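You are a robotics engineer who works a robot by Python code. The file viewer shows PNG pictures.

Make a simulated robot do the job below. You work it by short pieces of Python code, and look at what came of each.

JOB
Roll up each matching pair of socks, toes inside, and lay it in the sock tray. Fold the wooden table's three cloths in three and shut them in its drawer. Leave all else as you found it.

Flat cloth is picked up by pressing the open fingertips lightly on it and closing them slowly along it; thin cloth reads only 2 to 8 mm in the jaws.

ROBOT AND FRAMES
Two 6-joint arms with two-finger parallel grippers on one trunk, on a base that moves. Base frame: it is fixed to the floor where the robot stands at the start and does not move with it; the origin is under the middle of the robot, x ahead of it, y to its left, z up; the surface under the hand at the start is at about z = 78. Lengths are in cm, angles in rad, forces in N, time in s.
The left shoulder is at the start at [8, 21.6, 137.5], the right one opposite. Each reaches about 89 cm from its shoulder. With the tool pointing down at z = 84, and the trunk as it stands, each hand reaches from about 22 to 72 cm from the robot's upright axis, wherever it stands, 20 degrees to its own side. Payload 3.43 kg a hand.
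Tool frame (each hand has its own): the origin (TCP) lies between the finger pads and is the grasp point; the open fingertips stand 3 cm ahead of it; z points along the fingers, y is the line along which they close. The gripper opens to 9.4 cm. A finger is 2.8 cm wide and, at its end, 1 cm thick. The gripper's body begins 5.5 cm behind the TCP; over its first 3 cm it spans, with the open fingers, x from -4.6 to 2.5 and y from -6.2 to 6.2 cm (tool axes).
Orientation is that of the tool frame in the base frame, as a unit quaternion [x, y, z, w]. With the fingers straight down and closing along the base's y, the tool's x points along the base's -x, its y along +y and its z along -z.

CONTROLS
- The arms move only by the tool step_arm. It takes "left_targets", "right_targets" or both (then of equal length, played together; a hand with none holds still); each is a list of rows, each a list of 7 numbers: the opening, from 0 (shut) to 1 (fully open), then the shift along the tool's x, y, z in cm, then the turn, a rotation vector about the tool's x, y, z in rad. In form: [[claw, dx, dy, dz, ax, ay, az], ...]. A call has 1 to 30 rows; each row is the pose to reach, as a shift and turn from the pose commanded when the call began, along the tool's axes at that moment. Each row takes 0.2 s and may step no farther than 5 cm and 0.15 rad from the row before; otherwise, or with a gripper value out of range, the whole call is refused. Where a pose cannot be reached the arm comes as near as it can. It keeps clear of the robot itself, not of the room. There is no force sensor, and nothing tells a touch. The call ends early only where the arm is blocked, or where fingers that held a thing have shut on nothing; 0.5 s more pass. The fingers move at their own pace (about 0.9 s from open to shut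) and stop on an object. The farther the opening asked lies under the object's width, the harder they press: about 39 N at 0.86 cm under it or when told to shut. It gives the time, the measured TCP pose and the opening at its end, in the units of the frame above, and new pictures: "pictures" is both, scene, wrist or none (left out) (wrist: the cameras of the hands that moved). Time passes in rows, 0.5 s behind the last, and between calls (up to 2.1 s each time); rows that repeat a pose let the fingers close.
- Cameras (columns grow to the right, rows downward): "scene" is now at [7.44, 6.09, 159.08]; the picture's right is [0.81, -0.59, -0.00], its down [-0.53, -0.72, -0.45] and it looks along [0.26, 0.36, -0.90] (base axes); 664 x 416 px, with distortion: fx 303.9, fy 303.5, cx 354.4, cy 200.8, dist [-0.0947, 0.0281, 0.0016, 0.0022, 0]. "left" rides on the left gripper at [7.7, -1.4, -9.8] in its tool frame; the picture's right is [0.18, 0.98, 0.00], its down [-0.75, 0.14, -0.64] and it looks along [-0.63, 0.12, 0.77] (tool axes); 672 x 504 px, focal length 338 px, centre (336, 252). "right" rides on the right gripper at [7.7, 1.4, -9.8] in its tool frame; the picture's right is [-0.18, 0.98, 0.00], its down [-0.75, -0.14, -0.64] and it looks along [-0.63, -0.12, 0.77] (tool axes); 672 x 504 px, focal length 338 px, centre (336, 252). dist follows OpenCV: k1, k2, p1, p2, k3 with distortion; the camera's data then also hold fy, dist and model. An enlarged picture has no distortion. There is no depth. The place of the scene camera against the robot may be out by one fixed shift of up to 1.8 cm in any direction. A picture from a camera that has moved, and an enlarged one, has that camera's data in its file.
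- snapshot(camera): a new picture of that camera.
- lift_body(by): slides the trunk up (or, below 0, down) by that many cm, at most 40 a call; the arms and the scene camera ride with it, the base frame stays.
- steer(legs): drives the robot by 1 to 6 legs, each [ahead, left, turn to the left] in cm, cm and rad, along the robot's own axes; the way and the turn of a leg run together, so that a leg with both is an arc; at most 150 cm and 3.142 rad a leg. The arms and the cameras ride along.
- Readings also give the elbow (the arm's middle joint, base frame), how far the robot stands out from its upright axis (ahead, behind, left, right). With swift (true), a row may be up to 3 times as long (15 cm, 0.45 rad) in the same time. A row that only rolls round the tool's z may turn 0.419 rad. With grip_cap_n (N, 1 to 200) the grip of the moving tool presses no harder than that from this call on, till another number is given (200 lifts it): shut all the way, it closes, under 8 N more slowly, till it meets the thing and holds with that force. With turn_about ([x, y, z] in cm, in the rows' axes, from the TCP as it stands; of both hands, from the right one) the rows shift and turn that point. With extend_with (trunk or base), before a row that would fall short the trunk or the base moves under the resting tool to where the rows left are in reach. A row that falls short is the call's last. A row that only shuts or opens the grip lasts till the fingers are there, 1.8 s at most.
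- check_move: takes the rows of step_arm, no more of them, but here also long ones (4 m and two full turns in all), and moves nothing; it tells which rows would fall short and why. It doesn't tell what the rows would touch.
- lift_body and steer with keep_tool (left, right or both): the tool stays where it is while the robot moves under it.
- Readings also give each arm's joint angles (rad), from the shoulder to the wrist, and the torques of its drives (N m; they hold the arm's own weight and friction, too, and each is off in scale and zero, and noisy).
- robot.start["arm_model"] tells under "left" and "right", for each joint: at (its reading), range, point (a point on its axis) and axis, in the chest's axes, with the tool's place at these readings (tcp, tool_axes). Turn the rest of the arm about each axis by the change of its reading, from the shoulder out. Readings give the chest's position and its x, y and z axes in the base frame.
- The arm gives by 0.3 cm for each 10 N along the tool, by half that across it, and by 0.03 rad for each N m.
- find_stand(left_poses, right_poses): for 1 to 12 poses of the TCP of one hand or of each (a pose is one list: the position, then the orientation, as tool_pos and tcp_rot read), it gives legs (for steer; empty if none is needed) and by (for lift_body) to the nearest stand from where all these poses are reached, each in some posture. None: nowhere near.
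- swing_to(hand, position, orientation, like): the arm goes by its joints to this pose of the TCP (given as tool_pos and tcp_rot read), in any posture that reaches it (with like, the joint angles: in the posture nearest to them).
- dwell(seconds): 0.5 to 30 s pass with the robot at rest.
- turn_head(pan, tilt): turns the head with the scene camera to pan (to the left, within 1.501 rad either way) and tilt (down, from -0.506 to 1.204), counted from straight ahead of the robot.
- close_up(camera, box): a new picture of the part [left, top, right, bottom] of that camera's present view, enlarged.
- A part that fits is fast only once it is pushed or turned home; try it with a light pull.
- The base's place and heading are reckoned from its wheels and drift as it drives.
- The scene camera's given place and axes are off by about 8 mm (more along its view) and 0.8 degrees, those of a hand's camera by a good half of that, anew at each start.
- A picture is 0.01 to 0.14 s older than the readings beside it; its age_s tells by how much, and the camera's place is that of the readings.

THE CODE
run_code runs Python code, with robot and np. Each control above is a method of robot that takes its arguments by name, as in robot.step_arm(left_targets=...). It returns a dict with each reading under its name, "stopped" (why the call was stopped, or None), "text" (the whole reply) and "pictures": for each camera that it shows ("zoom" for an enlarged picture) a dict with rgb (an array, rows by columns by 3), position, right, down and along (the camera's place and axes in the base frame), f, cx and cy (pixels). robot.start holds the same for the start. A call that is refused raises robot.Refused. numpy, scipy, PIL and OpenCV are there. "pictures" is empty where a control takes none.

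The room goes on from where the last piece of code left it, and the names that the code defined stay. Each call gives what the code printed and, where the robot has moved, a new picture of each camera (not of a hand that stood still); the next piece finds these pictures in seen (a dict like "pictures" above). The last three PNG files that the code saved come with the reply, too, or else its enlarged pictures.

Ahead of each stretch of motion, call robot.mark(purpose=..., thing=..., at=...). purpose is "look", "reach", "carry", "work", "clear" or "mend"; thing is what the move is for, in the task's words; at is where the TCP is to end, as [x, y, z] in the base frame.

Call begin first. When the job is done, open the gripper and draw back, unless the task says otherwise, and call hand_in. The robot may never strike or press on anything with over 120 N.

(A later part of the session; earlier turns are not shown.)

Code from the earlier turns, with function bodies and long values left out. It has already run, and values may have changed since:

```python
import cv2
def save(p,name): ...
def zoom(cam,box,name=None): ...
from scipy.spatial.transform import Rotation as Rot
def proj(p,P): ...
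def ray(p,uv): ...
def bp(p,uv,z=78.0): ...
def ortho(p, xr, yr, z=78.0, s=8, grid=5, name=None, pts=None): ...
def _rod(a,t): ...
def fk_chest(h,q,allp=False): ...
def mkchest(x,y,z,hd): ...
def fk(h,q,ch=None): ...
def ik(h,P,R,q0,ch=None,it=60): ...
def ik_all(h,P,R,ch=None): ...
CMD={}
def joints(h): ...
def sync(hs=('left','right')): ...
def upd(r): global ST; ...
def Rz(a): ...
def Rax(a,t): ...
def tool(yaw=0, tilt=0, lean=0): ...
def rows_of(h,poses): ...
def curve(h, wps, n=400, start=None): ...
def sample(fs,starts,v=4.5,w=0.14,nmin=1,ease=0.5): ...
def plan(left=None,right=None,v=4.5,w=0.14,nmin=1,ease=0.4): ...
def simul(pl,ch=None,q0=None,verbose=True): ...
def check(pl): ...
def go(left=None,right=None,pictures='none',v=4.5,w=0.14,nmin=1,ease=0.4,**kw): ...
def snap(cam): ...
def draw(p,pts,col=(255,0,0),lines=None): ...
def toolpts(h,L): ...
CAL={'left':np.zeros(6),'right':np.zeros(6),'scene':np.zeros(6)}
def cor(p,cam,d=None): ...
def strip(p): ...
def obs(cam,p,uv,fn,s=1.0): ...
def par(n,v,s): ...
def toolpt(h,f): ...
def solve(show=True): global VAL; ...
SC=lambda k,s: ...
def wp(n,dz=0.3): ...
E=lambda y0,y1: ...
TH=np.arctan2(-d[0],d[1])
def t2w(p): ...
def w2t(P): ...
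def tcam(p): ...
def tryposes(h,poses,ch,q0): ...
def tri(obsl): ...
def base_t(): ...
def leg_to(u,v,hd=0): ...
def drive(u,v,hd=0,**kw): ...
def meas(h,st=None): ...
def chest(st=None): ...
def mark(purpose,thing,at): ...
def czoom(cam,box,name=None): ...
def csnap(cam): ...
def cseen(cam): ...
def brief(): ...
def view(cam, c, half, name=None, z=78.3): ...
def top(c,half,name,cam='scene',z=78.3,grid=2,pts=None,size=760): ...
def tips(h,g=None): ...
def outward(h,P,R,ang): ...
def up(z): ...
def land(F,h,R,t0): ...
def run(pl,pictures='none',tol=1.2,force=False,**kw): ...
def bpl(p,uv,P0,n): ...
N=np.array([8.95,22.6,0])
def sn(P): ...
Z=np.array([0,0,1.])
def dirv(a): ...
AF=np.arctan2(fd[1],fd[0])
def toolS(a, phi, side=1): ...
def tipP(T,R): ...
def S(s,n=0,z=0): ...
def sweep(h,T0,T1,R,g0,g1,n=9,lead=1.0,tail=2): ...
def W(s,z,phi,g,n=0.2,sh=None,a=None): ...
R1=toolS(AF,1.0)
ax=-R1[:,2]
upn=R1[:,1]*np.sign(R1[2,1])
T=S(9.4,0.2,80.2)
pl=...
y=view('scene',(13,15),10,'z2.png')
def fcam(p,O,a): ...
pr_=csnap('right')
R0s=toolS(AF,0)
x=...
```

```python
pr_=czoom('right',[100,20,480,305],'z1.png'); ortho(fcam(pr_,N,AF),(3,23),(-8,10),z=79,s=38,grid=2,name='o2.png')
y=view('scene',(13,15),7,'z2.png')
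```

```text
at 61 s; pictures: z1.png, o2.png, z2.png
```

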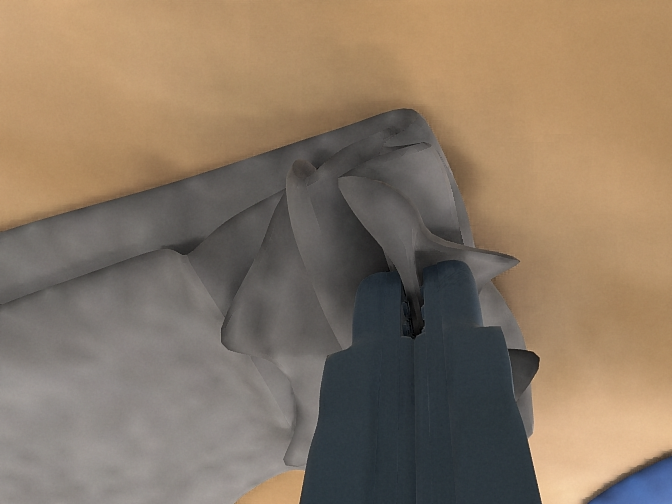

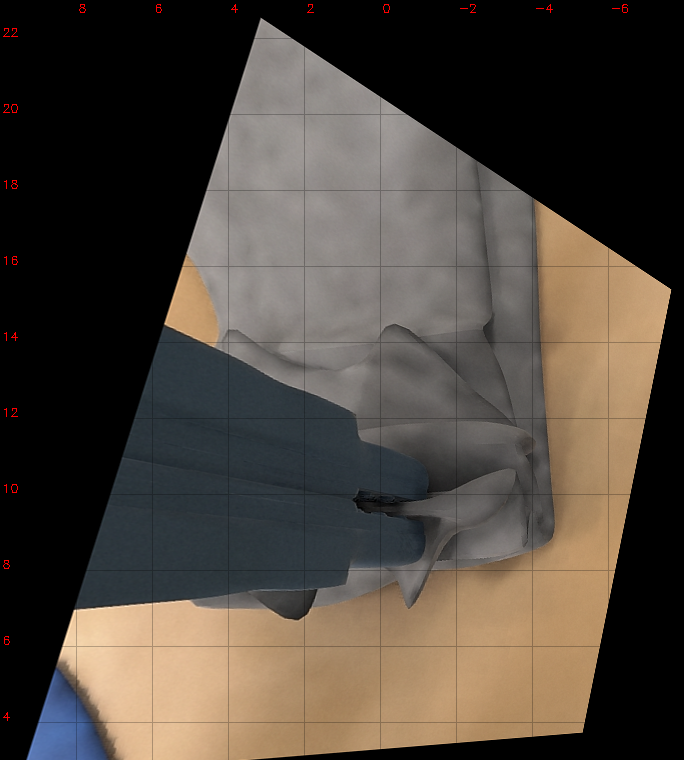

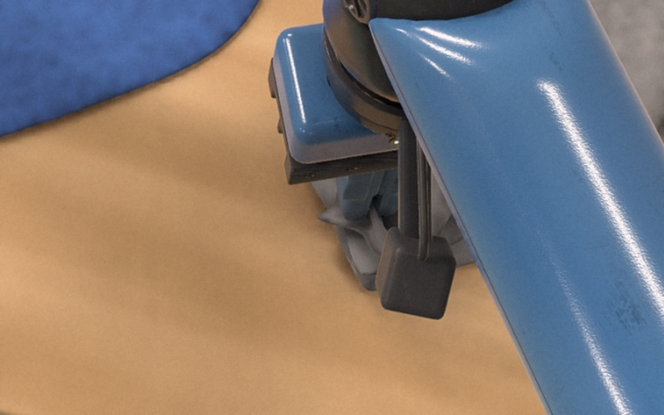

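```python
def WR(s,z,phi,o,n=0,sh=None,a=None,O=None,side=1):
    # pose given by the middle of the rear fingertip's end face; o = opening in cm
    a=AF if a is None else a; O=N if O is None else O
    R=toolS(a,phi,side); d=dirv(a); f=R[:,1]*np.sign(R[:,1]@d)
    T=np.array([O[0],O[1],0])+d*s+np.cross(Z,d)*n+up(z)+f*(max(o,0.3)/2+0.5)
    w=(tipP(T,R),R,o/9.4); return w+(sh,) if sh else w
pl=plan(right=[WR(9.0,79.35,0.0,2.2,sh=2),WR(9.5,79.4,-0.2,2.3,sh=2),WR(11.2,79.6,-0.3,2.3,sh=2),WR(12.8,79.5,-0.3,2.3,sh=2)],nmin=12,ease=0.1)
ps=[(P,R,2.3/9.4) for P,R,g in pl['right']]
mark('work','roll the grey socks',ps[-1][0])
r=run({'right':ps}); brief()
pr_=czoom('right',[160,40,540,325],'z1.png'); ortho(fcam(pr_,N,AF),(3,23),(-8,10),z=79,s=38,grid=2,name='o2.png')
y=view('scene',(15,12),7,'z2.png')
```

```text
t 64.1 stopped None base [-25.01   4.19   0.  ] chestz 134.59
  left [14.95 46.02 87.12] open 4.79 q [0.564, 0.091, 0.0, 1.874, 0.002, -1.962, -0.562] cmd-meas [ 0.05 -0.02 -0.12] tq [0.19, 10.25, 0.56, 6.41, -0.02, 0.01, -0.05]
  right [15.28 10.72 82.95] open 2.3 q [-0.845, 0.25, 0.0, 1.504, -0.288, -1.848, 0.278] cmd-meas [ 0.14  0.04 -0.1 ] tq [0.4, 8.2, -0.27, 9.25, -0.55, -0.3, 0.02]
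at 64 s; pictures: scene, right, z1.png, o2.png, z2.png
```

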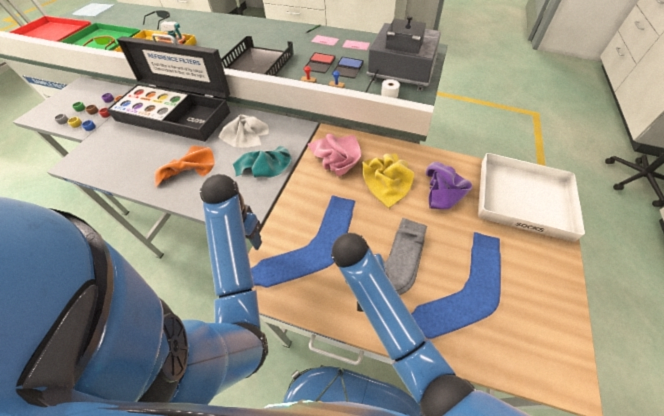

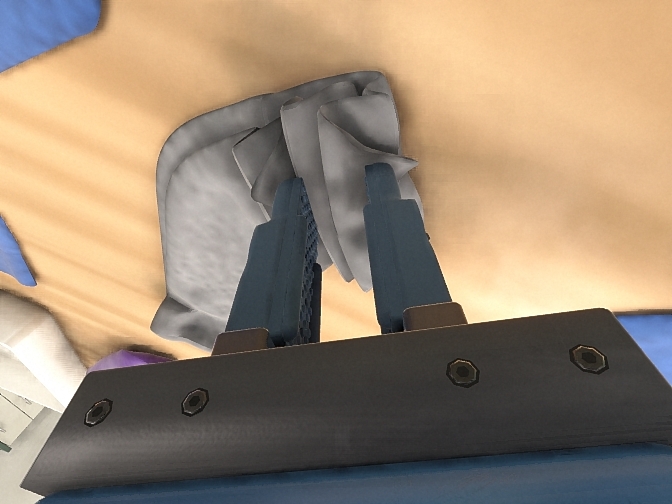

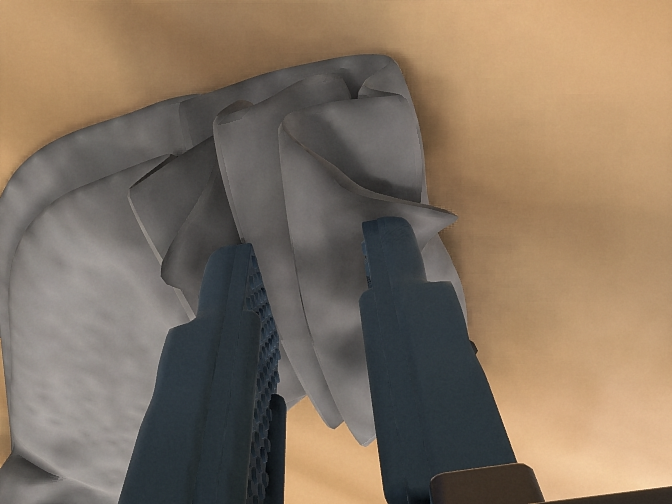

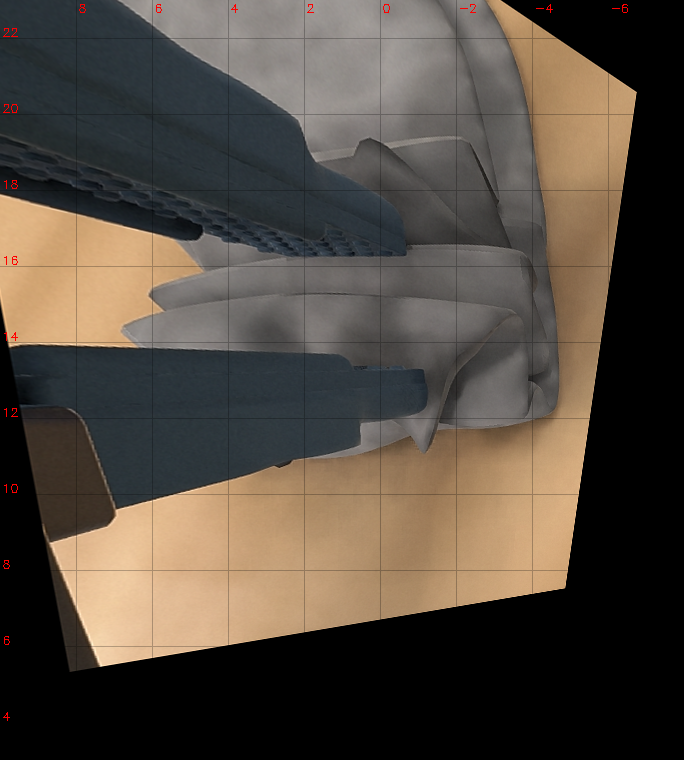

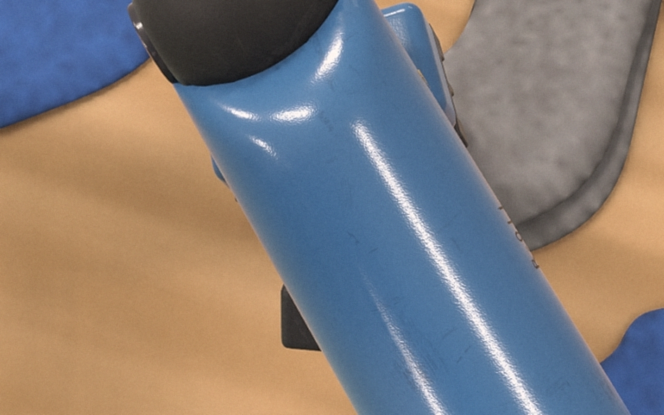

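```python
p=top((34,3),10,'o1.png',z=78.5)
# left arm with forearm and tool in line
def aligned(h,j0,j1,j4,j5,j6,el=0.0):
    # elbow angle such that the forearm axis has elevation el
    from scipy.optimize import brentq
    f=lambda j3:(-fk_chest(h,[j0,j1,0,j3,0,0,0],True)[3][4][2] if h=='left' else fk_chest(h,[j0,j1,0,j3,0,0,0])[1][2,2])-np.sin(el)
    return np.array([j0,j1,0,brentq(f,0.2,2.5),j4,j5,j6])
for j1 in(-0.2,0,0.2,0.4):
    q=aligned('left',-0.6,j1,0,0,0); P,R=fk('left',q); print(np.round(q,2),np.round(P,1),np.round(R.T,2).tolist())
for s in(1,-1):
    q=aligned('left',-0.6,0.1,s*2.75,0.2,s*2.95); P,R=fk('left',q); print(np.round(q,2),np.round(P,1),np.round(R.T,2).tolist())
print(np.round(fk_chest('left',q,True)[3],2))
```

```text
[-0.6  -0.2   0.    1.77  0.    0.    0.  ] [23.1 -1.6 94.7] [[-0.0, 0.0, -1.0], [0.56, 0.83, -0.0], [0.83, -0.56, 0.0]]
[-0.6   0.    0.    1.57  0.    0.    0.  ] [29.1 -5.7 94.7] [[-0.0, 0.0, -1.0], [0.56, 0.83, -0.0], [0.83, -0.56, 0.0]]
[-0.6   0.2   0.    1.37  0.    0.    0.  ] [35.  -9.7 96.1] [[-0.0, 0.0, -1.0], [0.56, 0.83, -0.0], [0.83, -0.56, 0.0]]
[-0.6   0.4   0.    1.17  0.    0.    0.  ] [ 40.5 -13.5  99. ] [[-0.0, 0.0, -1.0], [0.56, 0.83, -0.0], [0.83, -0.56, 0.0]]
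[-0.6   0.1   0.    1.47  2.75  0.2   2.95] [32.6 -6.2 91.4] [[0.15, 0.56, -0.82], [0.5, 0.67, 0.55], [0.85, -0.49, -0.18]]
[-0.6   0.1   0.    1.47 -2.75  0.2  -2.95] [30.9 -8.8 91.4] [[-0.47, -0.34, -0.82], [0.44, 0.71, -0.55], [0.77, -0.62, -0.18]]
[[-0.   -0.    1.  ]
 [-0.56 -0.83 -0.  ]
 [ 0.    0.    0.  ]
 [-0.56 -0.83 -0.  ]
 [-0.83  0.56 -0.  ]
 [ 0.52  0.76 -0.38]
 [-0.77  0.62  0.18]]
at 64 s; pictures: o1.png
```

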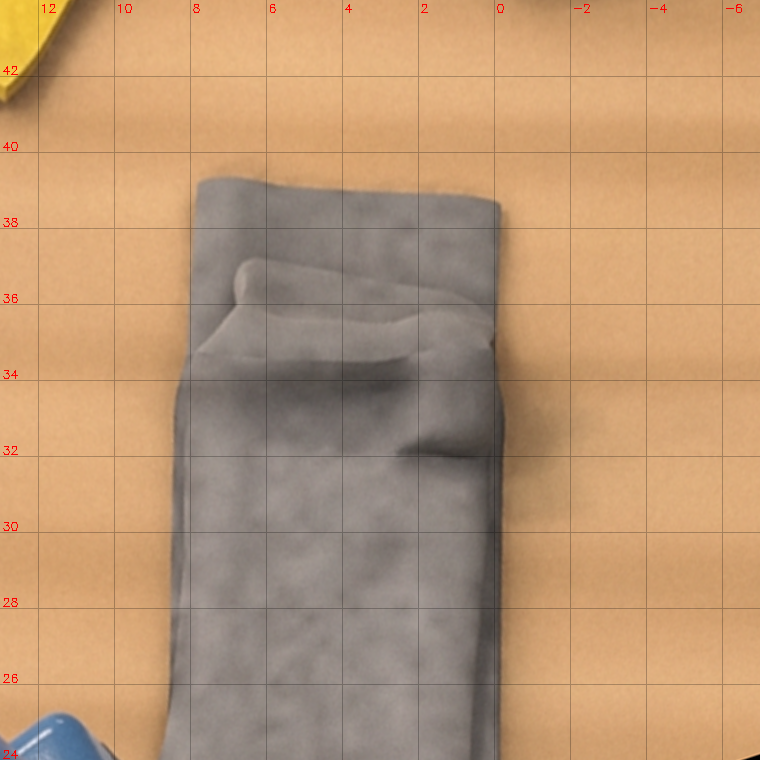

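```python
Rc=toolS(0,0.04)
Tc=np.array([34.7,3.9,78.15])
pl=plan(right=[(CMD['right'][0]+up(3.5),None,0.35,1.5),((26,5.5,87.5),tool(1.15),0.6,5),(tipP(Tc+up(3.2),Rc),Rc,0.62,3.5),(tipP(Tc,Rc),Rc,0.62,3)],ease=0.4)
simul(pl)
mark('mend','the cuffs of the grey socks',pl['right'][-1][0])
r=run(pl); brief()
x=czoom('right',[160,40,540,325],'z1.png')
p=top((20,9),14,'o1.png',z=78.5)
for phi in(-1.0,-1.2,-1.4,-1.57):
    R=toolS(0.96,phi); print(phi,[np.round(q,2) for q in ik_all('right',tipP((30,-5,126),R),R)])
```

```text
right rows 16 ik err 0.00 max dq 0.18 end [-0.38  0.68  0.    0.79  0.01 -1.5  -1.19]
t 67.6 stopped None base [-25.01   4.19   0.  ] chestz 134.6
  left [14.91 46.02 87.15] open 4.79 q [0.564, 0.091, 0.0, 1.874, 0.002, -1.962, -0.562] cmd-meas [ 0.09 -0.02 -0.15] tq [0.21, 10.11, 0.32, 6.08, -0.03, 0.06, -0.05]
  right [34.75  3.92 81.43] open 5.62 q [-0.382, 0.675, 0.0, 0.799, 0.014, -1.513, -1.196] cmd-meas [ 0.07 -0.02 -0.28] tq [-0.57, 11.32, -0.19, 7.87, 0.0, -0.14, 0.03]
-1.0 []
-1.2 [array([ 0.16,  0.54,  0.  ,  2.29,  1.04, -1.79, -1.86]), array([ 0.16,  0.54,  0.  ,  2.29, -2.1 ,  1.79,  1.28])]
-1.4 [array([ 0.2 ,  0.41,  0.  ,  2.3 ,  1.12, -1.56, -1.97]), array([ 0.2 ,  0.41,  0.  ,  2.3 , -2.02,  1.56,  1.17])]
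-1.57 [array([ 0.2 ,  0.3 ,  0.  ,  2.28, -1.92,  1.36,  1.05]), array([ 0.2 ,  0.3 ,  0.  ,  2.28,  1.22, -1.36, -2.1 ])]
at 68 s; pictures: scene, right, z1.png, o1.png
```

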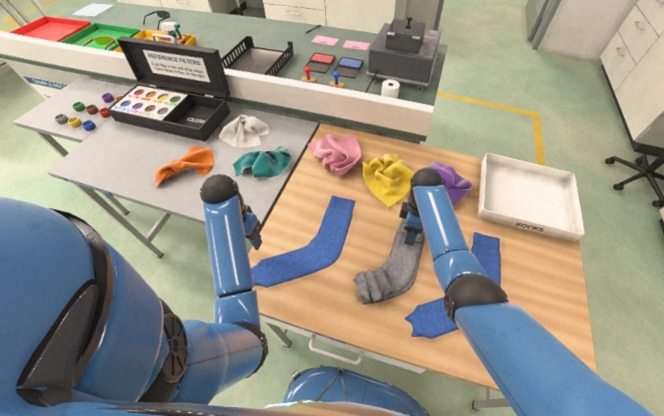

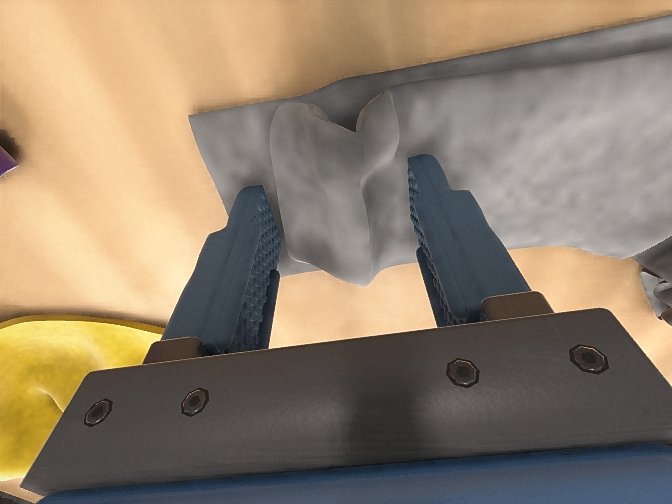

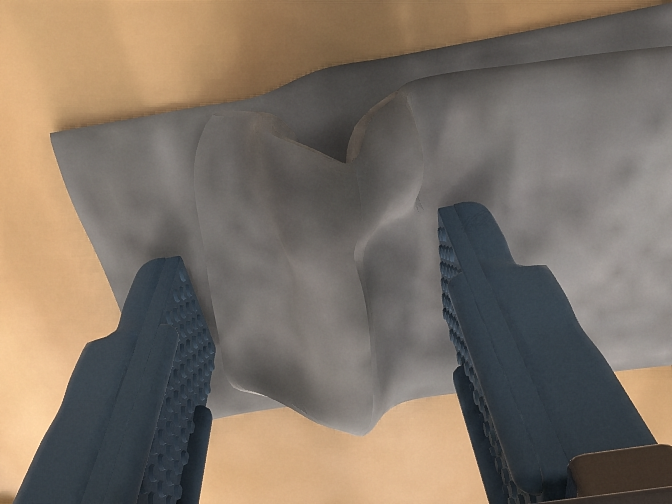

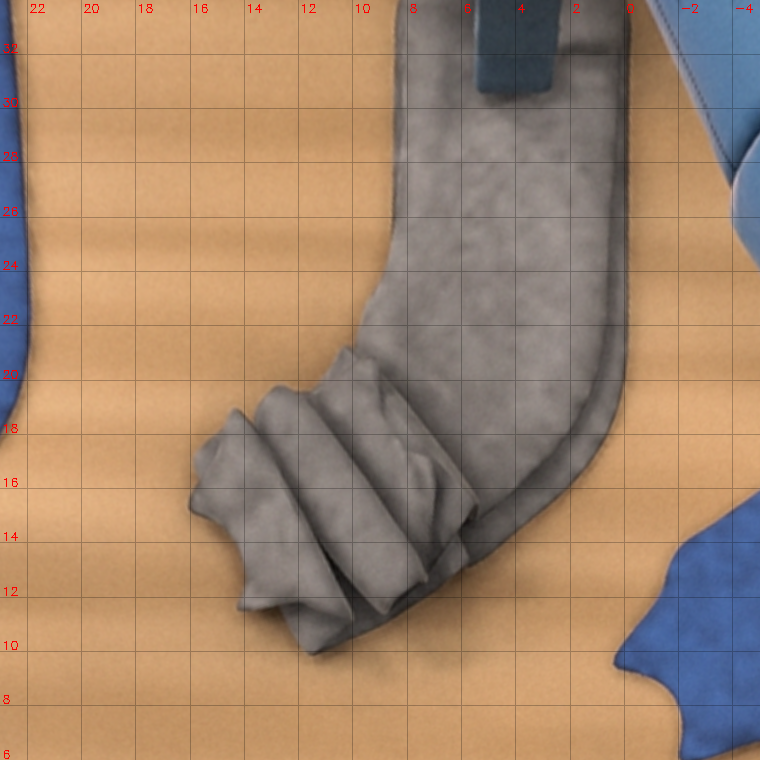

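```python
r=run({'right':sweep('right',Tc,Tc+np.array([0.6,0,0.1]),Rc,0.62,0.0,n=8,lead=0,tail=1)}); brief()
x=czoom('right',[160,40,540,325],'z1.png')
assert ST['right_opening']>0.45
def WT(T,a,phi,g,sh=None,side=1):
    R=toolS(a,phi,side); w=(tipP(T,R),R,g); return w+(sh,) if sh else w
pl=plan(right=[WT((34,3.9,83),0.02,-0.1,0),WT((29,3,96),0.25,-0.55,0),WT((27,0,110),0.6,-1.0,0),WT((30,-5,125),0.96,-1.35,0)],v=3.5)
simul(pl); c=check(pl); assert 'every row' in c['text']
mark('mend','the grey socks, to hang straight',pl['right'][-1][0])
r=run(pl); brief()
y=view('scene',(28,-2),20,'z2.png',z=105)
```

```text
t 76.4 stopped None base [-25.01   4.19   0.  ] chestz 134.59
  left [14.89 46.03 87.14] open 4.79 q [0.564, 0.091, 0.0, 1.874, 0.002, -1.962, -0.562] cmd-meas [ 0.11 -0.03 -0.14] tq [0.18, 10.09, 0.39, 6.38, -0.03, 0.01, -0.05]
  right [35.27  3.92 81.46] open 0.9 q [-0.379, 0.702, 0.0, 0.754, 0.017, -1.496, -1.197] cmd-meas [ 0.15 -0.02 -0.21] tq [-0.18, 12.4, -0.1, 7.74, 0.01, 0.08, 0.01]
right rows 16 ik err 0.01 max dq 0.25 end [ 0.19  0.41  0.    2.3   1.1  -1.6  -1.96]
every row is in reach
t 80.4 stopped None base [-25.01   4.18   0.  ] chestz 134.59
  left [14.92 46.03 87.12] open 4.79 q [0.564, 0.091, 0.0, 1.874, 0.002, -1.962, -0.562] cmd-meas [ 0.08 -0.03 -0.12] tq [0.07, 10.41, 0.37, 6.38, -0.05, -0.01, -0.06]
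  right [ 28.43  -7.43 125.72] open 0.83 q [0.192, 0.415, 0.0, 2.292, 1.107, -1.604, -1.962] cmd-meas [-0.11  0.03 -0.06] tq [0.32, 8.84, -0.29, 6.21, 0.84, 0.92, -0.04]
at 81 s; pictures: scene, right, z1.png, z2.png
```

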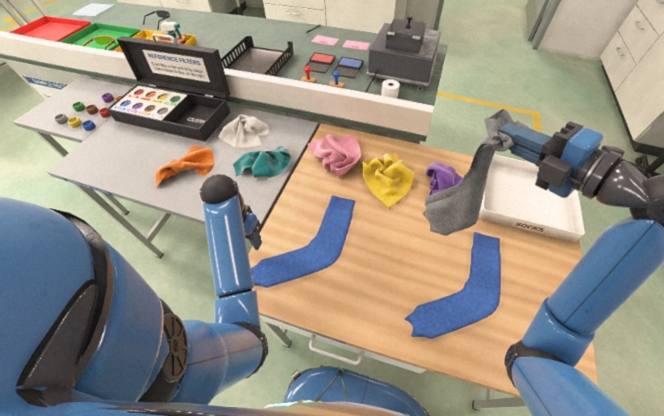

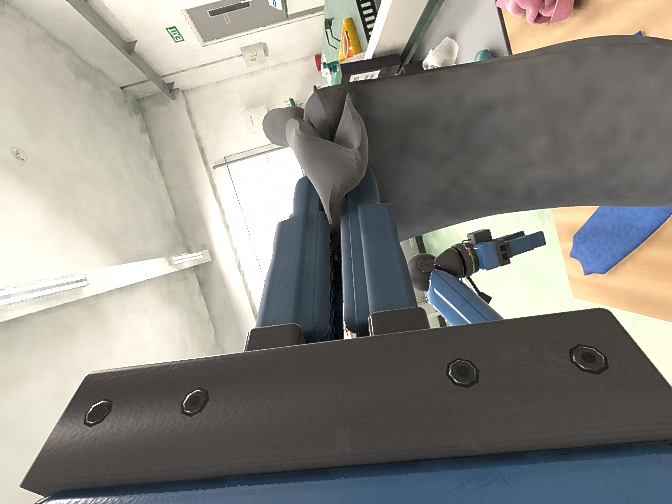

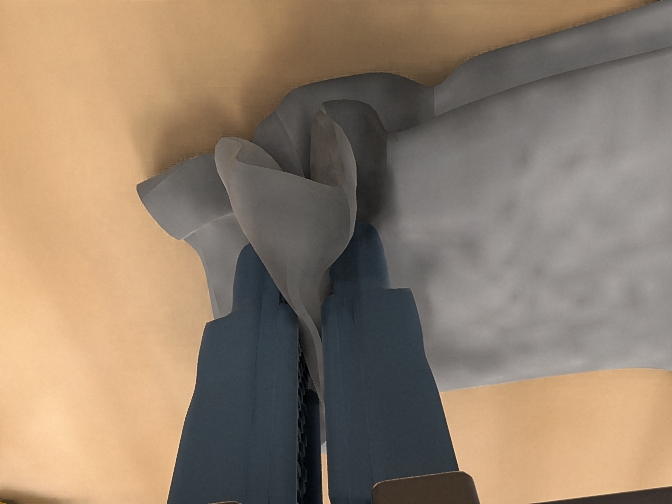

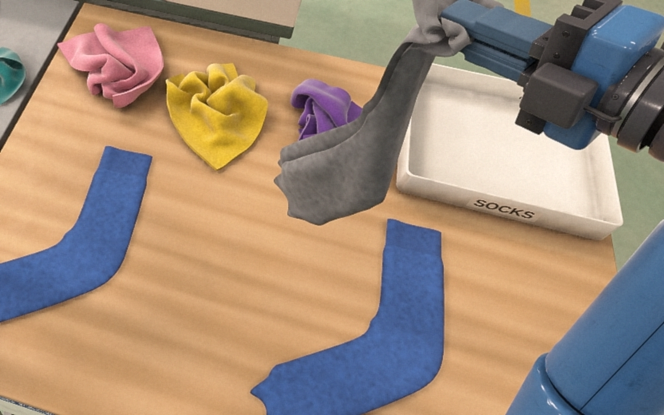

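```python
y=czoom('scene',[405,150,525,240],'z1.png')
PSI=0.96-np.pi/2; A=dirv(PSI); B=dirv(0.96)
def az(P,O=np.array([30,-5,0])): P=np.atleast_2d(P)-O; return np.round(np.c_[P@A,P@B,P[:,2]],1)
def planeview(p,O,ax,rng,zr,name,s=14):
    # view of the vertical plane through O that holds ax; right = +ax
    a=np.arange(rng[0],rng[1],1/s); z=np.arange(zr[1],zr[0],-1/s)
    P=np.array([O[0],O[1],0])+a[None,:,None]*ax+z[:,None,None]*Z
    uv=proj(p,P).astype(np.float32); im=cv2.remap(np.ascontiguousarray(p['rgb']),uv[...,0],uv[...,1],cv2.INTER_CUBIC); ov=im.copy()
    for x in range(int(np.ceil(rng[0]/2)*2),int(rng[1]),2):
        u=int((x-rng[0])*s); cv2.line(ov,(u,0),(u,len(z)),(0,0,0),1); cv2.putText(im,str(x),(u+2,12),0,0.35,(255,0,0),1)
    for x in range(int(np.ceil(zr[0]/2)*2),int(zr[1]),2):
        v=int((zr[1]-x)*s); cv2.line(ov,(0,v),(len(a),v),(0,0,0),1); cv2.putText(im,str(x),(2,v-2),0,0.35,(255,0,0),1)
    im=cv2.addWeighted(im,0.75,ov,0.25,0)
    if name: save(im,name)
    return im
ys=view('scene',(28,-2),16,None,z=108)
save(np.hstack([planeview(ys,(30,-5),A,(-18,12),(86,130),None,16),planeview(csnap('right'),(30,-5),A,(-18,12),(86,130),None,16)]),'o1.png')
print(ys['position'],az(ys['position']))
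```

```text
[-13.38446488   6.66185427 157.85041012] [[-42.2 -15.3 157.9]]
at 83 s; pictures: z1.png, o1.png
```

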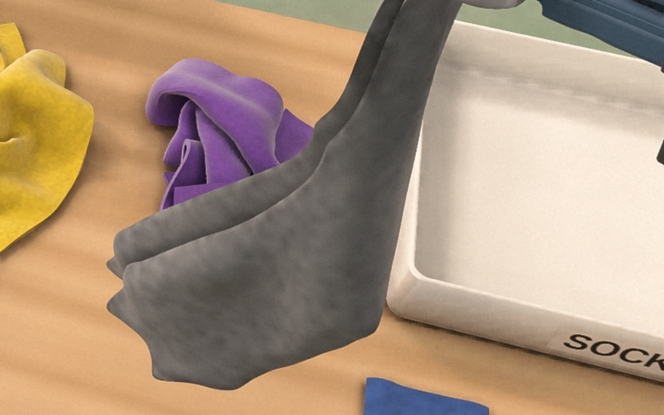

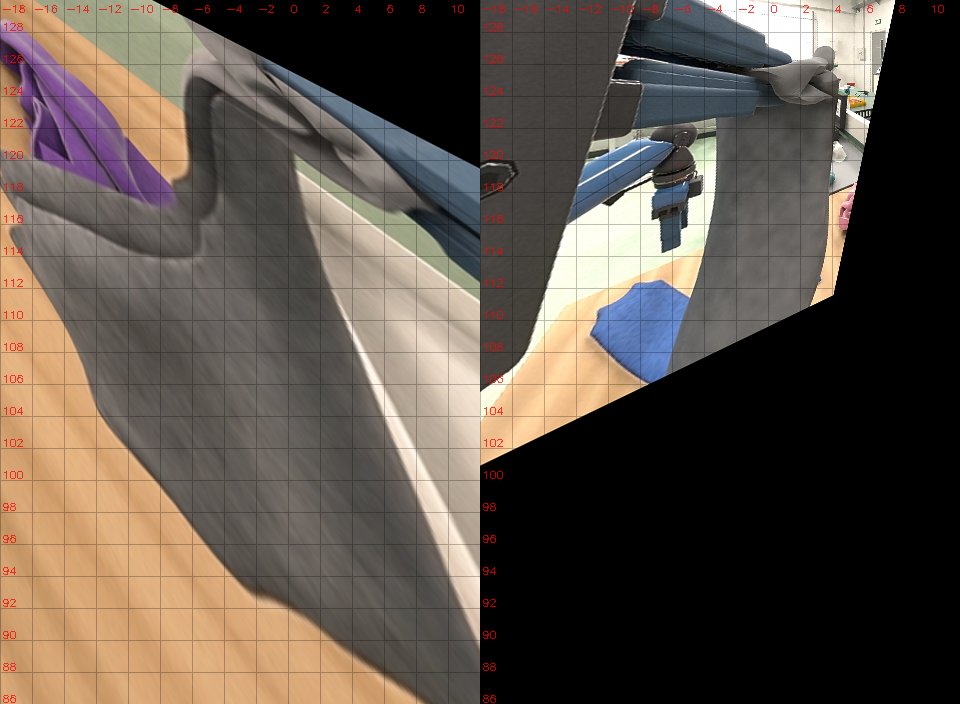

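```python
for z in(94,97,100):
    print(z,np.round(bp(y,[(106,306),(156,380),(106,263),(230,388),(128,268)],z),1).tolist())
for z in(104,107,110): print('heel',z,np.round(bp(y,[(375,332),(325,160)],z),1).tolist())
zz=czoom('scene',[470,95,560,155]); save(draw(zz,tips('right')),'z1.png')
save(draw(csnap('scene'),tips('right')+tips('left')),'z2.png')
```

```text
94 [[30.4, 4.1, 94.0], [26.6, 0.7, 94.0], [33.3, 4.7, 94.0], [27.3, -3.2, 94.0], [33.3, 3.4, 94.0]]
97 [[28.3, 4.3, 97.0], [24.7, 1.0, 97.0], [31.1, 4.8, 97.0], [25.4, -2.7, 97.0], [31.1, 3.6, 97.0]]
100 [[26.3, 4.4, 100.0], [22.8, 1.2, 100.0], [28.9, 4.9, 100.0], [23.5, -2.2, 100.0], [28.9, 3.8, 100.0]]
heel 104 [[26.0, -7.6, 104.0], [35.7, -4.4, 104.0]]
heel 107 [[23.8, -6.8, 107.0], [32.9, -3.7, 107.0]]
heel 110 [[21.6, -6.0, 110.0], [30.2, -3.1, 110.0]]
at 83 s; pictures: z1.png, z2.png
```

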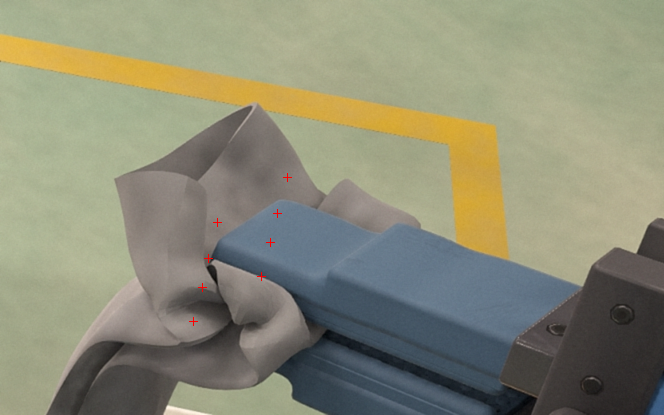

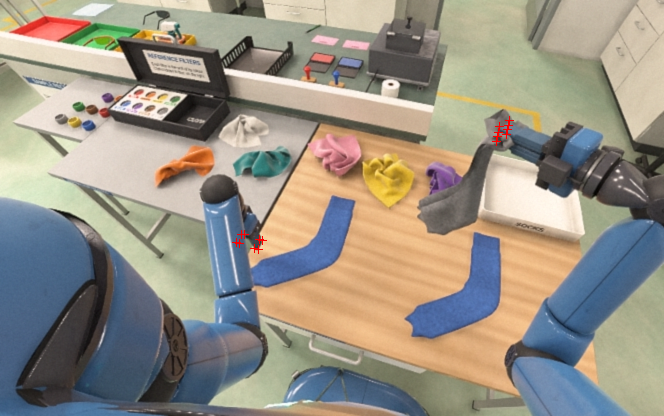

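```python
obs('scene',zz['raw'],(215,247),toolpt('right',lambda v:(-1.4,(0.83/2+0.9)*np.sign(meas_s),2.9)),4) if False else None
GP=np.array([(x,y,z) for x in(-1.4,1.4) for y in(-5.8,5.8) for z in(3,-5)]+[(x,y,z) for x in(-4.6,2.5) for y in(-6.2,6.2) for z in(-5.5,-8.5)]+[(x,y,z) for x in(6.3,10.6) for y in(-3.8,3.8) for z in(-8,-13.5)]+[(5.5*np.cos(t),5.5*np.sin(t),z) for t in np.arange(8)*np.pi/4 for z in(-12,-20.5,-25)])
def lowest(P,R): return (P+GP@R.T)[:,2].min()
q0=joints('left')
for j1,j5 in((-0.45,0.25),(-0.5,0.3)):
    q1=aligned('left',-0.5,j1,-2.75,j5,-2.9); print(np.round(q1,2),np.round(fk('left',q1)[0],1),np.round(fk('left',q1)[1][:,2],2))
    print([ (np.round(fk('left',q0+(q1-q0)*t)[0]).tolist(),round(lowest(*fk('left',q0+(q1-q0)*t)),1)) for t in np.linspace(0,1,11)])
```

```text
[-0.5  -0.45  0.    2.02 -2.75  0.25 -2.9 ] [16.4  5.4 92. ] [ 0.8  -0.55 -0.23]
[([15.0, 46.0, 87.0], np.float64(84.1)), ([16.0, 48.0, 87.0], np.float64(81.9)), ([18.0, 50.0, 88.0], np.float64(82.4)), ([20.0, 50.0, 92.0], np.float64(85.8)), ([23.0, 48.0, 96.0], np.float64(91.1)), ([25.0, 42.0, 101.0], np.float64(95.3)), ([27.0, 35.0, 103.0], np.float64(94.0)), ([27.0, 26.0, 104.0], np.float64(92.5)), ([25.0, 17.0, 102.0], np.float64(91.8)), ([21.0, 9.0, 98.0], np.float64(89.5)), ([16.0, 5.0, 92.0], np.float64(83.3))]
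[-0.5  -0.5   0.    2.07 -2.75  0.3  -2.9 ] [14.5  6.  91.7] [ 0.78 -0.56 -0.27]
[([15.0, 46.0, 87.0], np.float64(84.1)), ([16.0, 48.0, 87.0], np.float64(81.9)), ([17.0, 50.0, 88.0], np.float64(82.4)), ([20.0, 50.0, 92.0], np.float64(85.9)), ([22.0, 47.0, 97.0], np.float64(91.2)), ([25.0, 42.0, 101.0], np.float64(95.4)), ([26.0, 34.0, 104.0], np.float64(94.1)), ([26.0, 25.0, 104.0], np.float64(92.8)), ([24.0, 16.0, 102.0], np.float64(92.3)), ([20.0, 10.0, 97.0], np.float64(89.7)), ([14.0, 6.0, 92.0], np.float64(83.6))]
at 83 s; pictures: none, as the robot has not moved
```

```python
def swing(h,q,purpose,thing):
    P,R=fk(h,q); mark(purpose,thing,P)
    r=upd(robot.swing_to(hand=h,position=[float(v) for v in t2w(P)],orientation=[float(v) for v in Rot.from_matrix(Rz(TH)@R).as_quat()],like=[float(v) for v in q]))
    sync([h]); print('want',np.round(q,2),r['text'].split('left_tool_pos')[0][:300]); return r
q1=aligned('left',-0.47,-0.52,-2.7,0.3,-2.85)
r=swing('left',q1,'reach','the hanging toes of the grey socks'); brief()
y=czoom('scene',[395,150,525,245],'z1.png')
```

```text
want [-0.47 -0.52  0.    2.09 -2.7   0.3  -2.85] t: 87.7

t 87.7 stopped None base [-25.01   4.19   0.  ] chestz 134.59
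  left [14.3   6.98 92.08] open 4.79 q [-0.469, -0.52, 0.0, 2.091, -2.693, 0.302, -2.861] cmd-meas [0. 0. 0.] tq [0.06, 1.24, 0.44, 8.03, 0.11, -0.93, 0.0]
  right [ 28.44  -7.44 125.7 ] open 0.83 q [0.192, 0.415, 0.0, 2.293, 1.107, -1.602, -1.962] cmd-meas [-0.12  0.04 -0.04] tq [-0.24, 8.75, -0.24, 6.46, 0.77, 0.84, -0.05]
at 88 s; pictures: scene, left, z1.png
```

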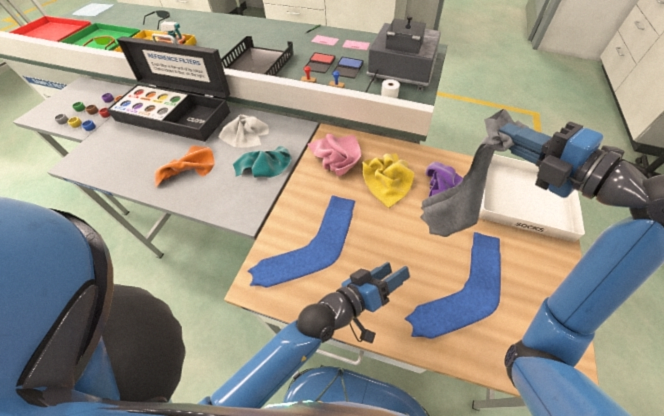

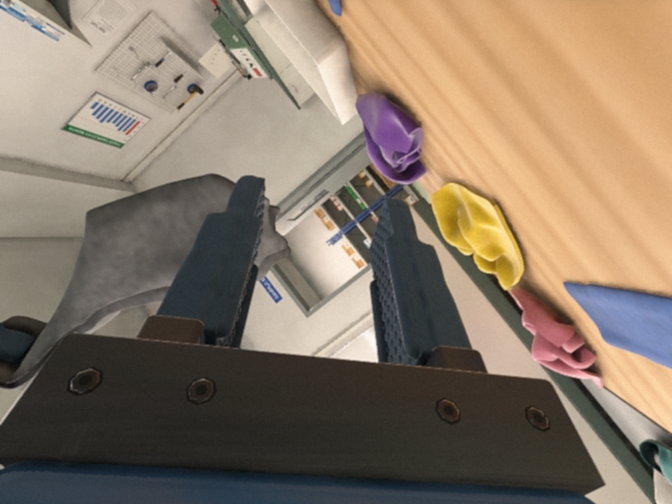

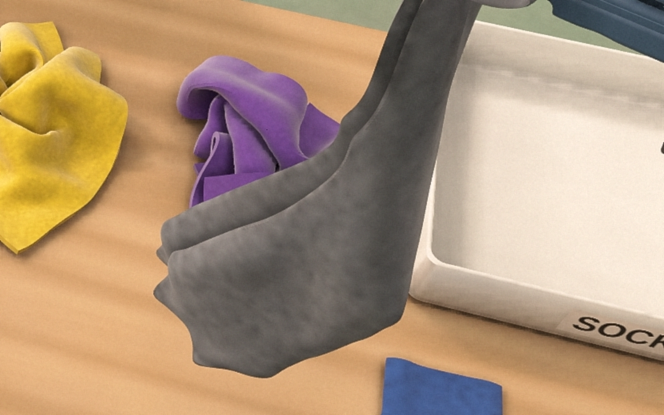

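```python
x=czoom('left',[60,140,340,350],'z1.png')
def epi(p,uv,q,zs=np.arange(88,116,2.0),im=None,col=(255,0,0)):
    im=q['rgb'].copy() if im is None else im
    for z in zs:
        w=proj(q,bp(p,uv,z)); cv2.circle(im,(int(w[0]),int(w[1])),2,col,-1)
        if z%4==0: cv2.putText(im,'%d'%z,(int(w[0])+3,int(w[1])),0,0.35,col,1)
    return im
im=epi(y,(153,292),x); im=epi(y,(196,364),x,im=im,col=(0,255,0)); im=epi(y,(156,252),x,im=im,col=(0,0,255)); im=epi(y,(402,318),x,im=im,col=(255,255,0)); im=epi(y,(270,377),x,im=im,col=(255,0,255))
save(im,'z2.png')
```

```text
at 88 s; pictures: z1.png, z2.png
```

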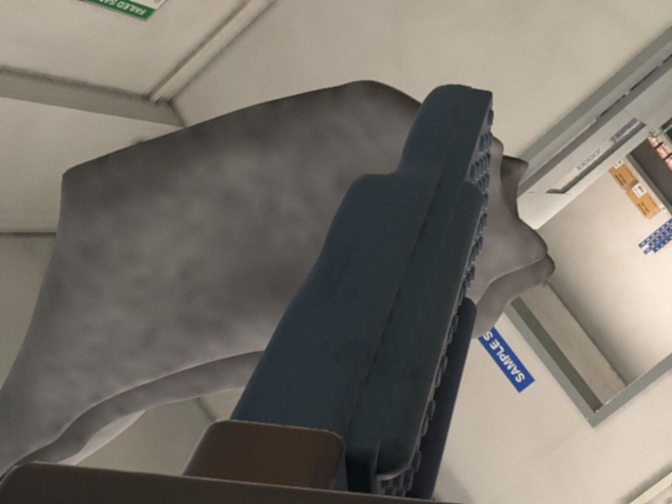

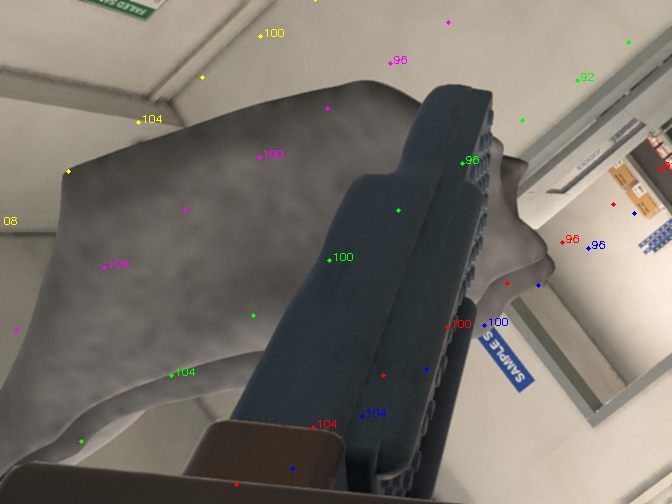

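```python
pts={n:tri([(y,a),(x,b)]) for n,a,b in[('near up spike',(153,292),(547,250)),('near low spike',(196,364),(503,145)),('far up spike',(156,252),(555,268)),('heel',(402,318),(65,175)),('low shoulder',(270,377),(365,82)),('instep',(345,160),(100,405))]}
for n,p in pts.items(): print(n,np.round(p,1))
e=pts['heel']-pts['low shoulder']; w=pts['near low spike']-pts['near up spike']
print('edge dir',e/np.linalg.norm(e),'heading',np.arctan2(e[1],e[0]),'width dir',w/np.linalg.norm(w),np.linalg.norm(w),np.arctan2(w[1],w[0]))
nn=np.cross(e,w);print(nn/np.linalg.norm(nn))
```

```text
near up spike [28.8  3.4 96.5]
near low spike [26.   0.3 94.9]
far up spike [31.   3.8 97.3]
heel [ 24.4  -7.4 106.1]
low shoulder [25.1 -3.5 96.8]
instep [ 27.3  -2.5 112.6]
edge dir [-0.07739466 -0.3874303   0.91864456] heading -1.767965035900552 width dir [-0.62248858 -0.68967724 -0.36993684] 4.471765820996065 -2.305034776818962
[ 0.77712552 -0.60065662 -0.18784981]
at 88 s; pictures: none, as the robot has not moved
```

```python
qg=aligned('left',-0.46,0.2,-2.7,-0.3,-2.85,el=0.09); Pg,Rg=fk('left',qg); print(np.round(qg,2),np.round(Pg,1),np.round(Rg.T,2).tolist())
toe_t=Pg+Rg[:,2]*1.5
a1=-0.05; off=Rz(a1-0.96)@np.array([-1.2,6.6,-27.1]); Tr=toe_t-off; print(toe_t,Tr)
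pl=plan(right=[WT(Tr,a1,-1.5,0)],w=0.09,ease=0.8); simul(pl); check(pl)
Ps=Pg-Rg[:,2]*11-up(0); qs,e=ik('left',Ps,Rg,qg); print(np.round(qs,2),e,Ps)
```

```text
[-0.46  0.2   0.    1.46 -2.7  -0.3  -2.85] [ 39.5   0.7 106.2] [[0.02, -0.74, -0.68], [0.46, 0.61, -0.65], [0.89, -0.3, 0.35]]
[ 40.79541753   0.28875039 106.72100379] [ 35.84456022  -4.23772858 133.82100379]
right rows 16 ik err 0.00 max dq 0.15 end [-0.45  0.54  0.    2.37 -0.5  -1.44 -1.46]
every row is in reach
[-0.5  -0.08  0.    1.67 -2.68 -0.38 -2.87] 0.0004206531570075749 [ 29.70557768   4.0218642  102.3249271 ]
at 88 s; pictures: scene
```

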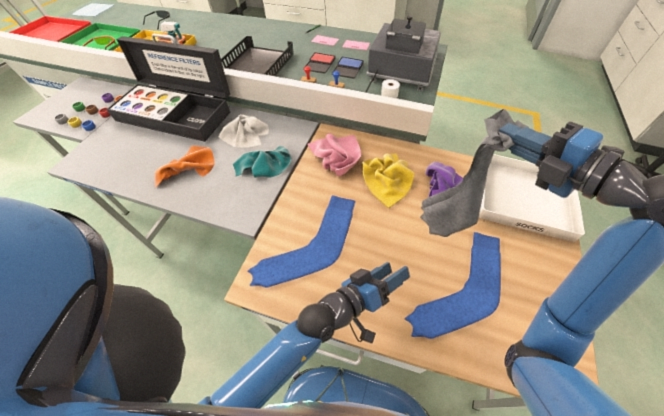

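```python
qg=aligned('left',-0.46,0.15,-2.78,-0.3,-2.93,el=0.09); Pg,Rg=fk('left',qg); toe_t=Pg+Rg[:,2]*1.5; Tr=toe_t-off; print(Pg,Tr)
pl=plan(right=[WT(Tr,a1,-1.5,0)],w=0.09,ease=0.8)
mark('carry','the grey socks to the left hand',pl['right'][-1][0]); r=run(pl)
qs=aligned('left',-0.47,-0.2,-2.78,-0.3,-2.93,el=0.06)
r=swing('left',qs,'reach','the hanging toes of the grey socks'); brief()
y=view('scene',toe_t,14,'z1.png',z=108)
x=czoom('left',[130,60,530,360],'z2.png')
```

```text
[ 37.68178823   1.12306427 105.88545754] [ 34.04611788  -3.88007023 133.52677572]
want [-0.47 -0.2   0.    1.83 -2.78 -0.3  -2.93] t: 93.1

t 93.1 stopped None base [-25.01   4.19   0.  ] chestz 134.59
  left [ 26.32   6.2  103.39] open 4.79 q [-0.471, -0.199, 0.0, 1.831, -2.773, -0.302, -2.936] cmd-meas [0. 0. 0.] tq [0.35, 5.84, 0.37, 8.01, -0.05, -0.99, -0.08]
  right [ 31.21  -3.75 133.86] open 0.79 q [-0.48, 0.524, 0.0, 2.416, -0.527, -1.468, -1.47] cmd-meas [-0.15  0.02 -0.12] tq [-0.18, 9.2, -0.38, 5.18, -0.15, 1.04, 0.04]
at 93 s; pictures: scene, right, left, z1.png, z2.png
```

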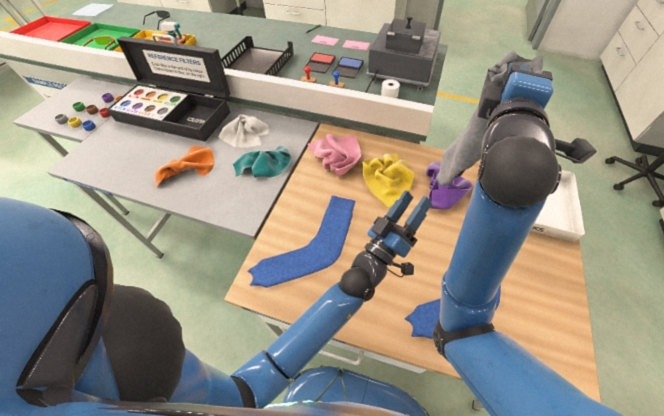

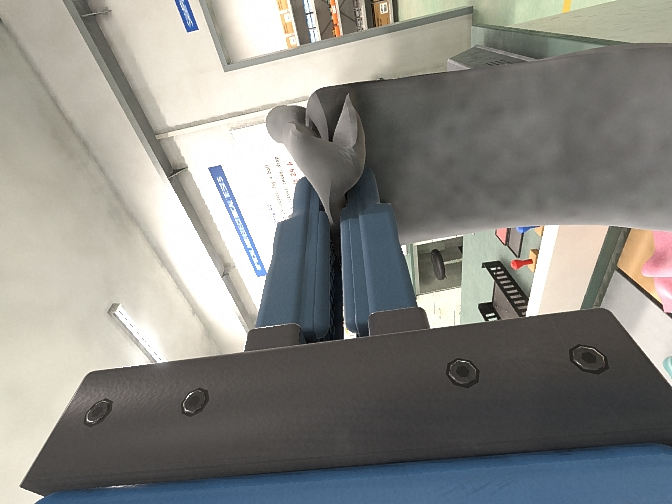

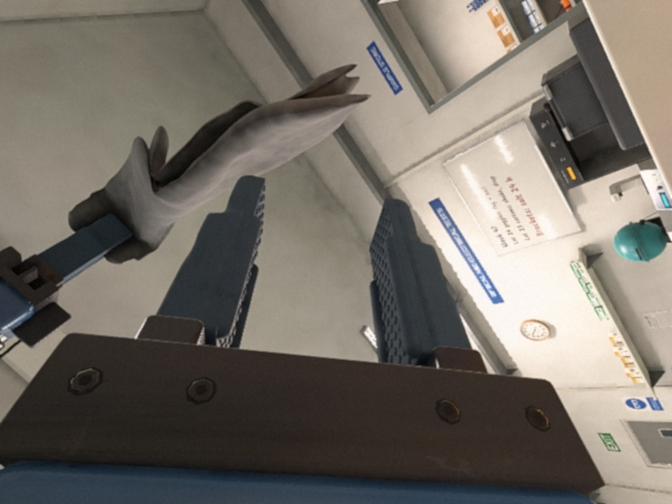

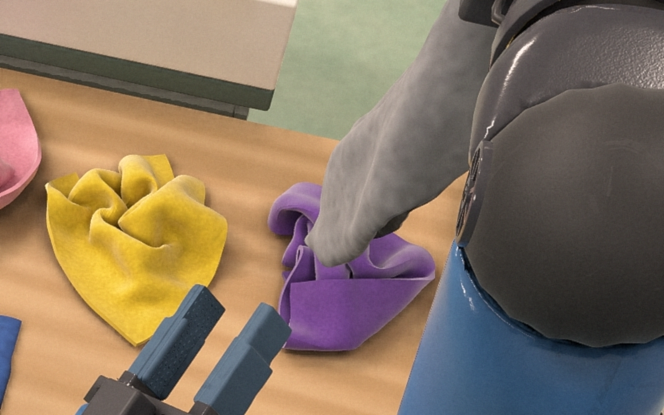

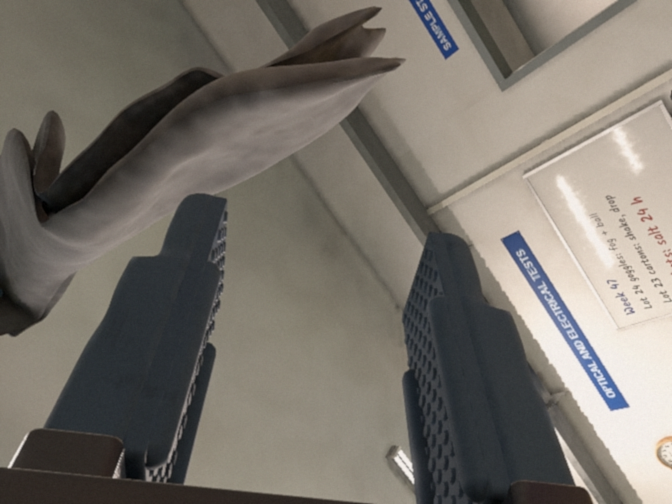

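```python
y=czoom('scene',[385,140,495,225]); save(draw(y,tips('left')),'z1.png')
x=czoom('left',[220,40,400,175],'z2.png')
im=y['rgb'].copy()
def epi2(p,uv,q,ds,im,col):
    d=ray(p,uv)[0];d/=np.linalg.norm(d)
    for t in ds:
        w=proj(q,p['position']+d*t); cv2.circle(im,(int(w[0]),int(w[1])),2,col,-1)
        if t%4==0: cv2.putText(im,'%d'%t,(int(w[0])+3,int(w[1])),0,0.35,col,1)
pl_=csnap('left')
for uv,col in(((369,97),(255,0,0)),((356,65),(0,255,0)),((358,78),(0,0,255))): epi2(pl_,uv,y,np.arange(18,36,1),im,col)
save(im,'z3.png')
```

```text
at 93 s; pictures: z1.png, z2.png, z3.png
```

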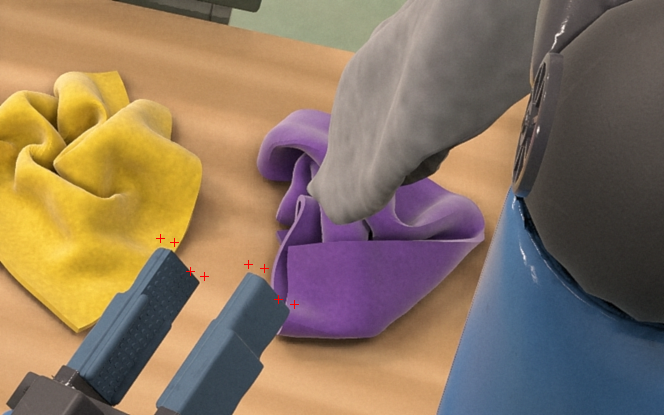

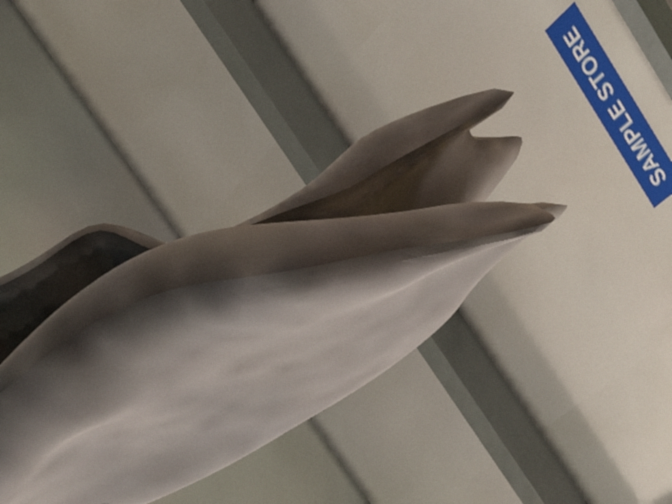

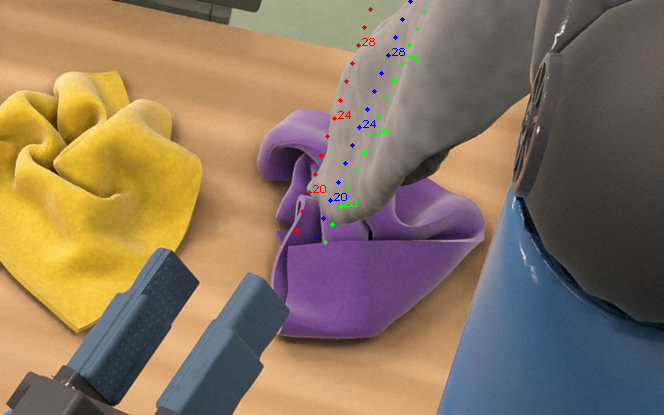

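```python
o=ST['left_opening']/2
Pl_,Rl_=meas('left')
cands=[(sx,sy) for sx in(1,-1) for sy in(1,-1)]
for uv in((172,250),(199,279)):
    sx,sy=min(cands,key=lambda c:np.linalg.norm(proj(y,Pl_+Rl_@np.array([1.39*c[0],(o+0.15)*c[1],2.94]))-uv)); print(sx,sy)
    obs('scene',y['raw'],uv,toolpt('left',lambda v,sx=sx,sy=sy,o=o:(sx*v['tip'][0],sy*(o+v['tip'][1]-4.7),v['tip'][2])),2.0)
solve(False); print({k:np.round(v,3) for k,v in CAL.items()},VAL['tz'])
y=dict(cor(y['raw'],'scene'),rgb=y['rgb'],raw=y['raw']); x=dict(cor(x['raw'],'left'),rgb=x['rgb'],raw=x['raw'])
def onray(p,uv,t): d=ray(p,uv)[0]; return p['position']+d/np.linalg.norm(d)*t
ns=tri([(y,(309,189)),(x,(552,217))]); print('near spike',ns,np.linalg.norm(ns-x['position']))
t0=np.linalg.norm(ns-x['position'])
fs=onray(x,(566,207),t0+4.4); os1=onray(x,(512,93),t0+0.5); os2=onray(x,(521,140),t0+4.8)
sh=tri([(y,(345,222)),(x,(330,290))]); print('shoulder',sh)
for n,p in(('near',ns),('far',fs),('other near',os1),('other far',os2),('shoulder',sh)): print(n,np.round(p,1),'in tool',np.round((p-Pl_)@Rl_,1))
print('width dir',(fs-ns)/4.4,'tool z',Rl_[:,2])
im=draw(y,[ns,fs,os1,os2]); save(im,'z3.png')
```

```text
-1 1
1 1
{'left': array([ 0.432, -0.508,  0.061,  0.006,  0.005,  0.003]), 'right': array([-0.194, -0.02 ,  0.637, -0.005,  0.002,  0.01 ]), 'scene': array([ 0.105, -0.508, -0.654,  0.001, -0.002, -0.013])} 77.98238723055046
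near spike [ 36.29726395   2.15531019 103.35611491] 20.367731048020755
shoulder [ 33.21738875   0.81088481 105.19258427]
near [ 36.3   2.2 103.4] in tool [ 3.2  1.8 10.1]
far [ 40.4   1.8 105. ] in tool [ 2.4  2.6 14.4]
other near [ 36.8   0.4 103.1] in tool [ 4.5  0.9 11. ]
other far [ 40.6   0.4 105.1] in tool [ 3.1  1.7 15.1]
shoulder [ 33.2   0.8 105.2] in tool [ 2.4 -1.6  8.5]
width dir [ 0.92634097 -0.0725668   0.3743931 ] tool z [ 0.88247717 -0.32972876  0.33542955]
at 93 s; pictures: z3.png
```

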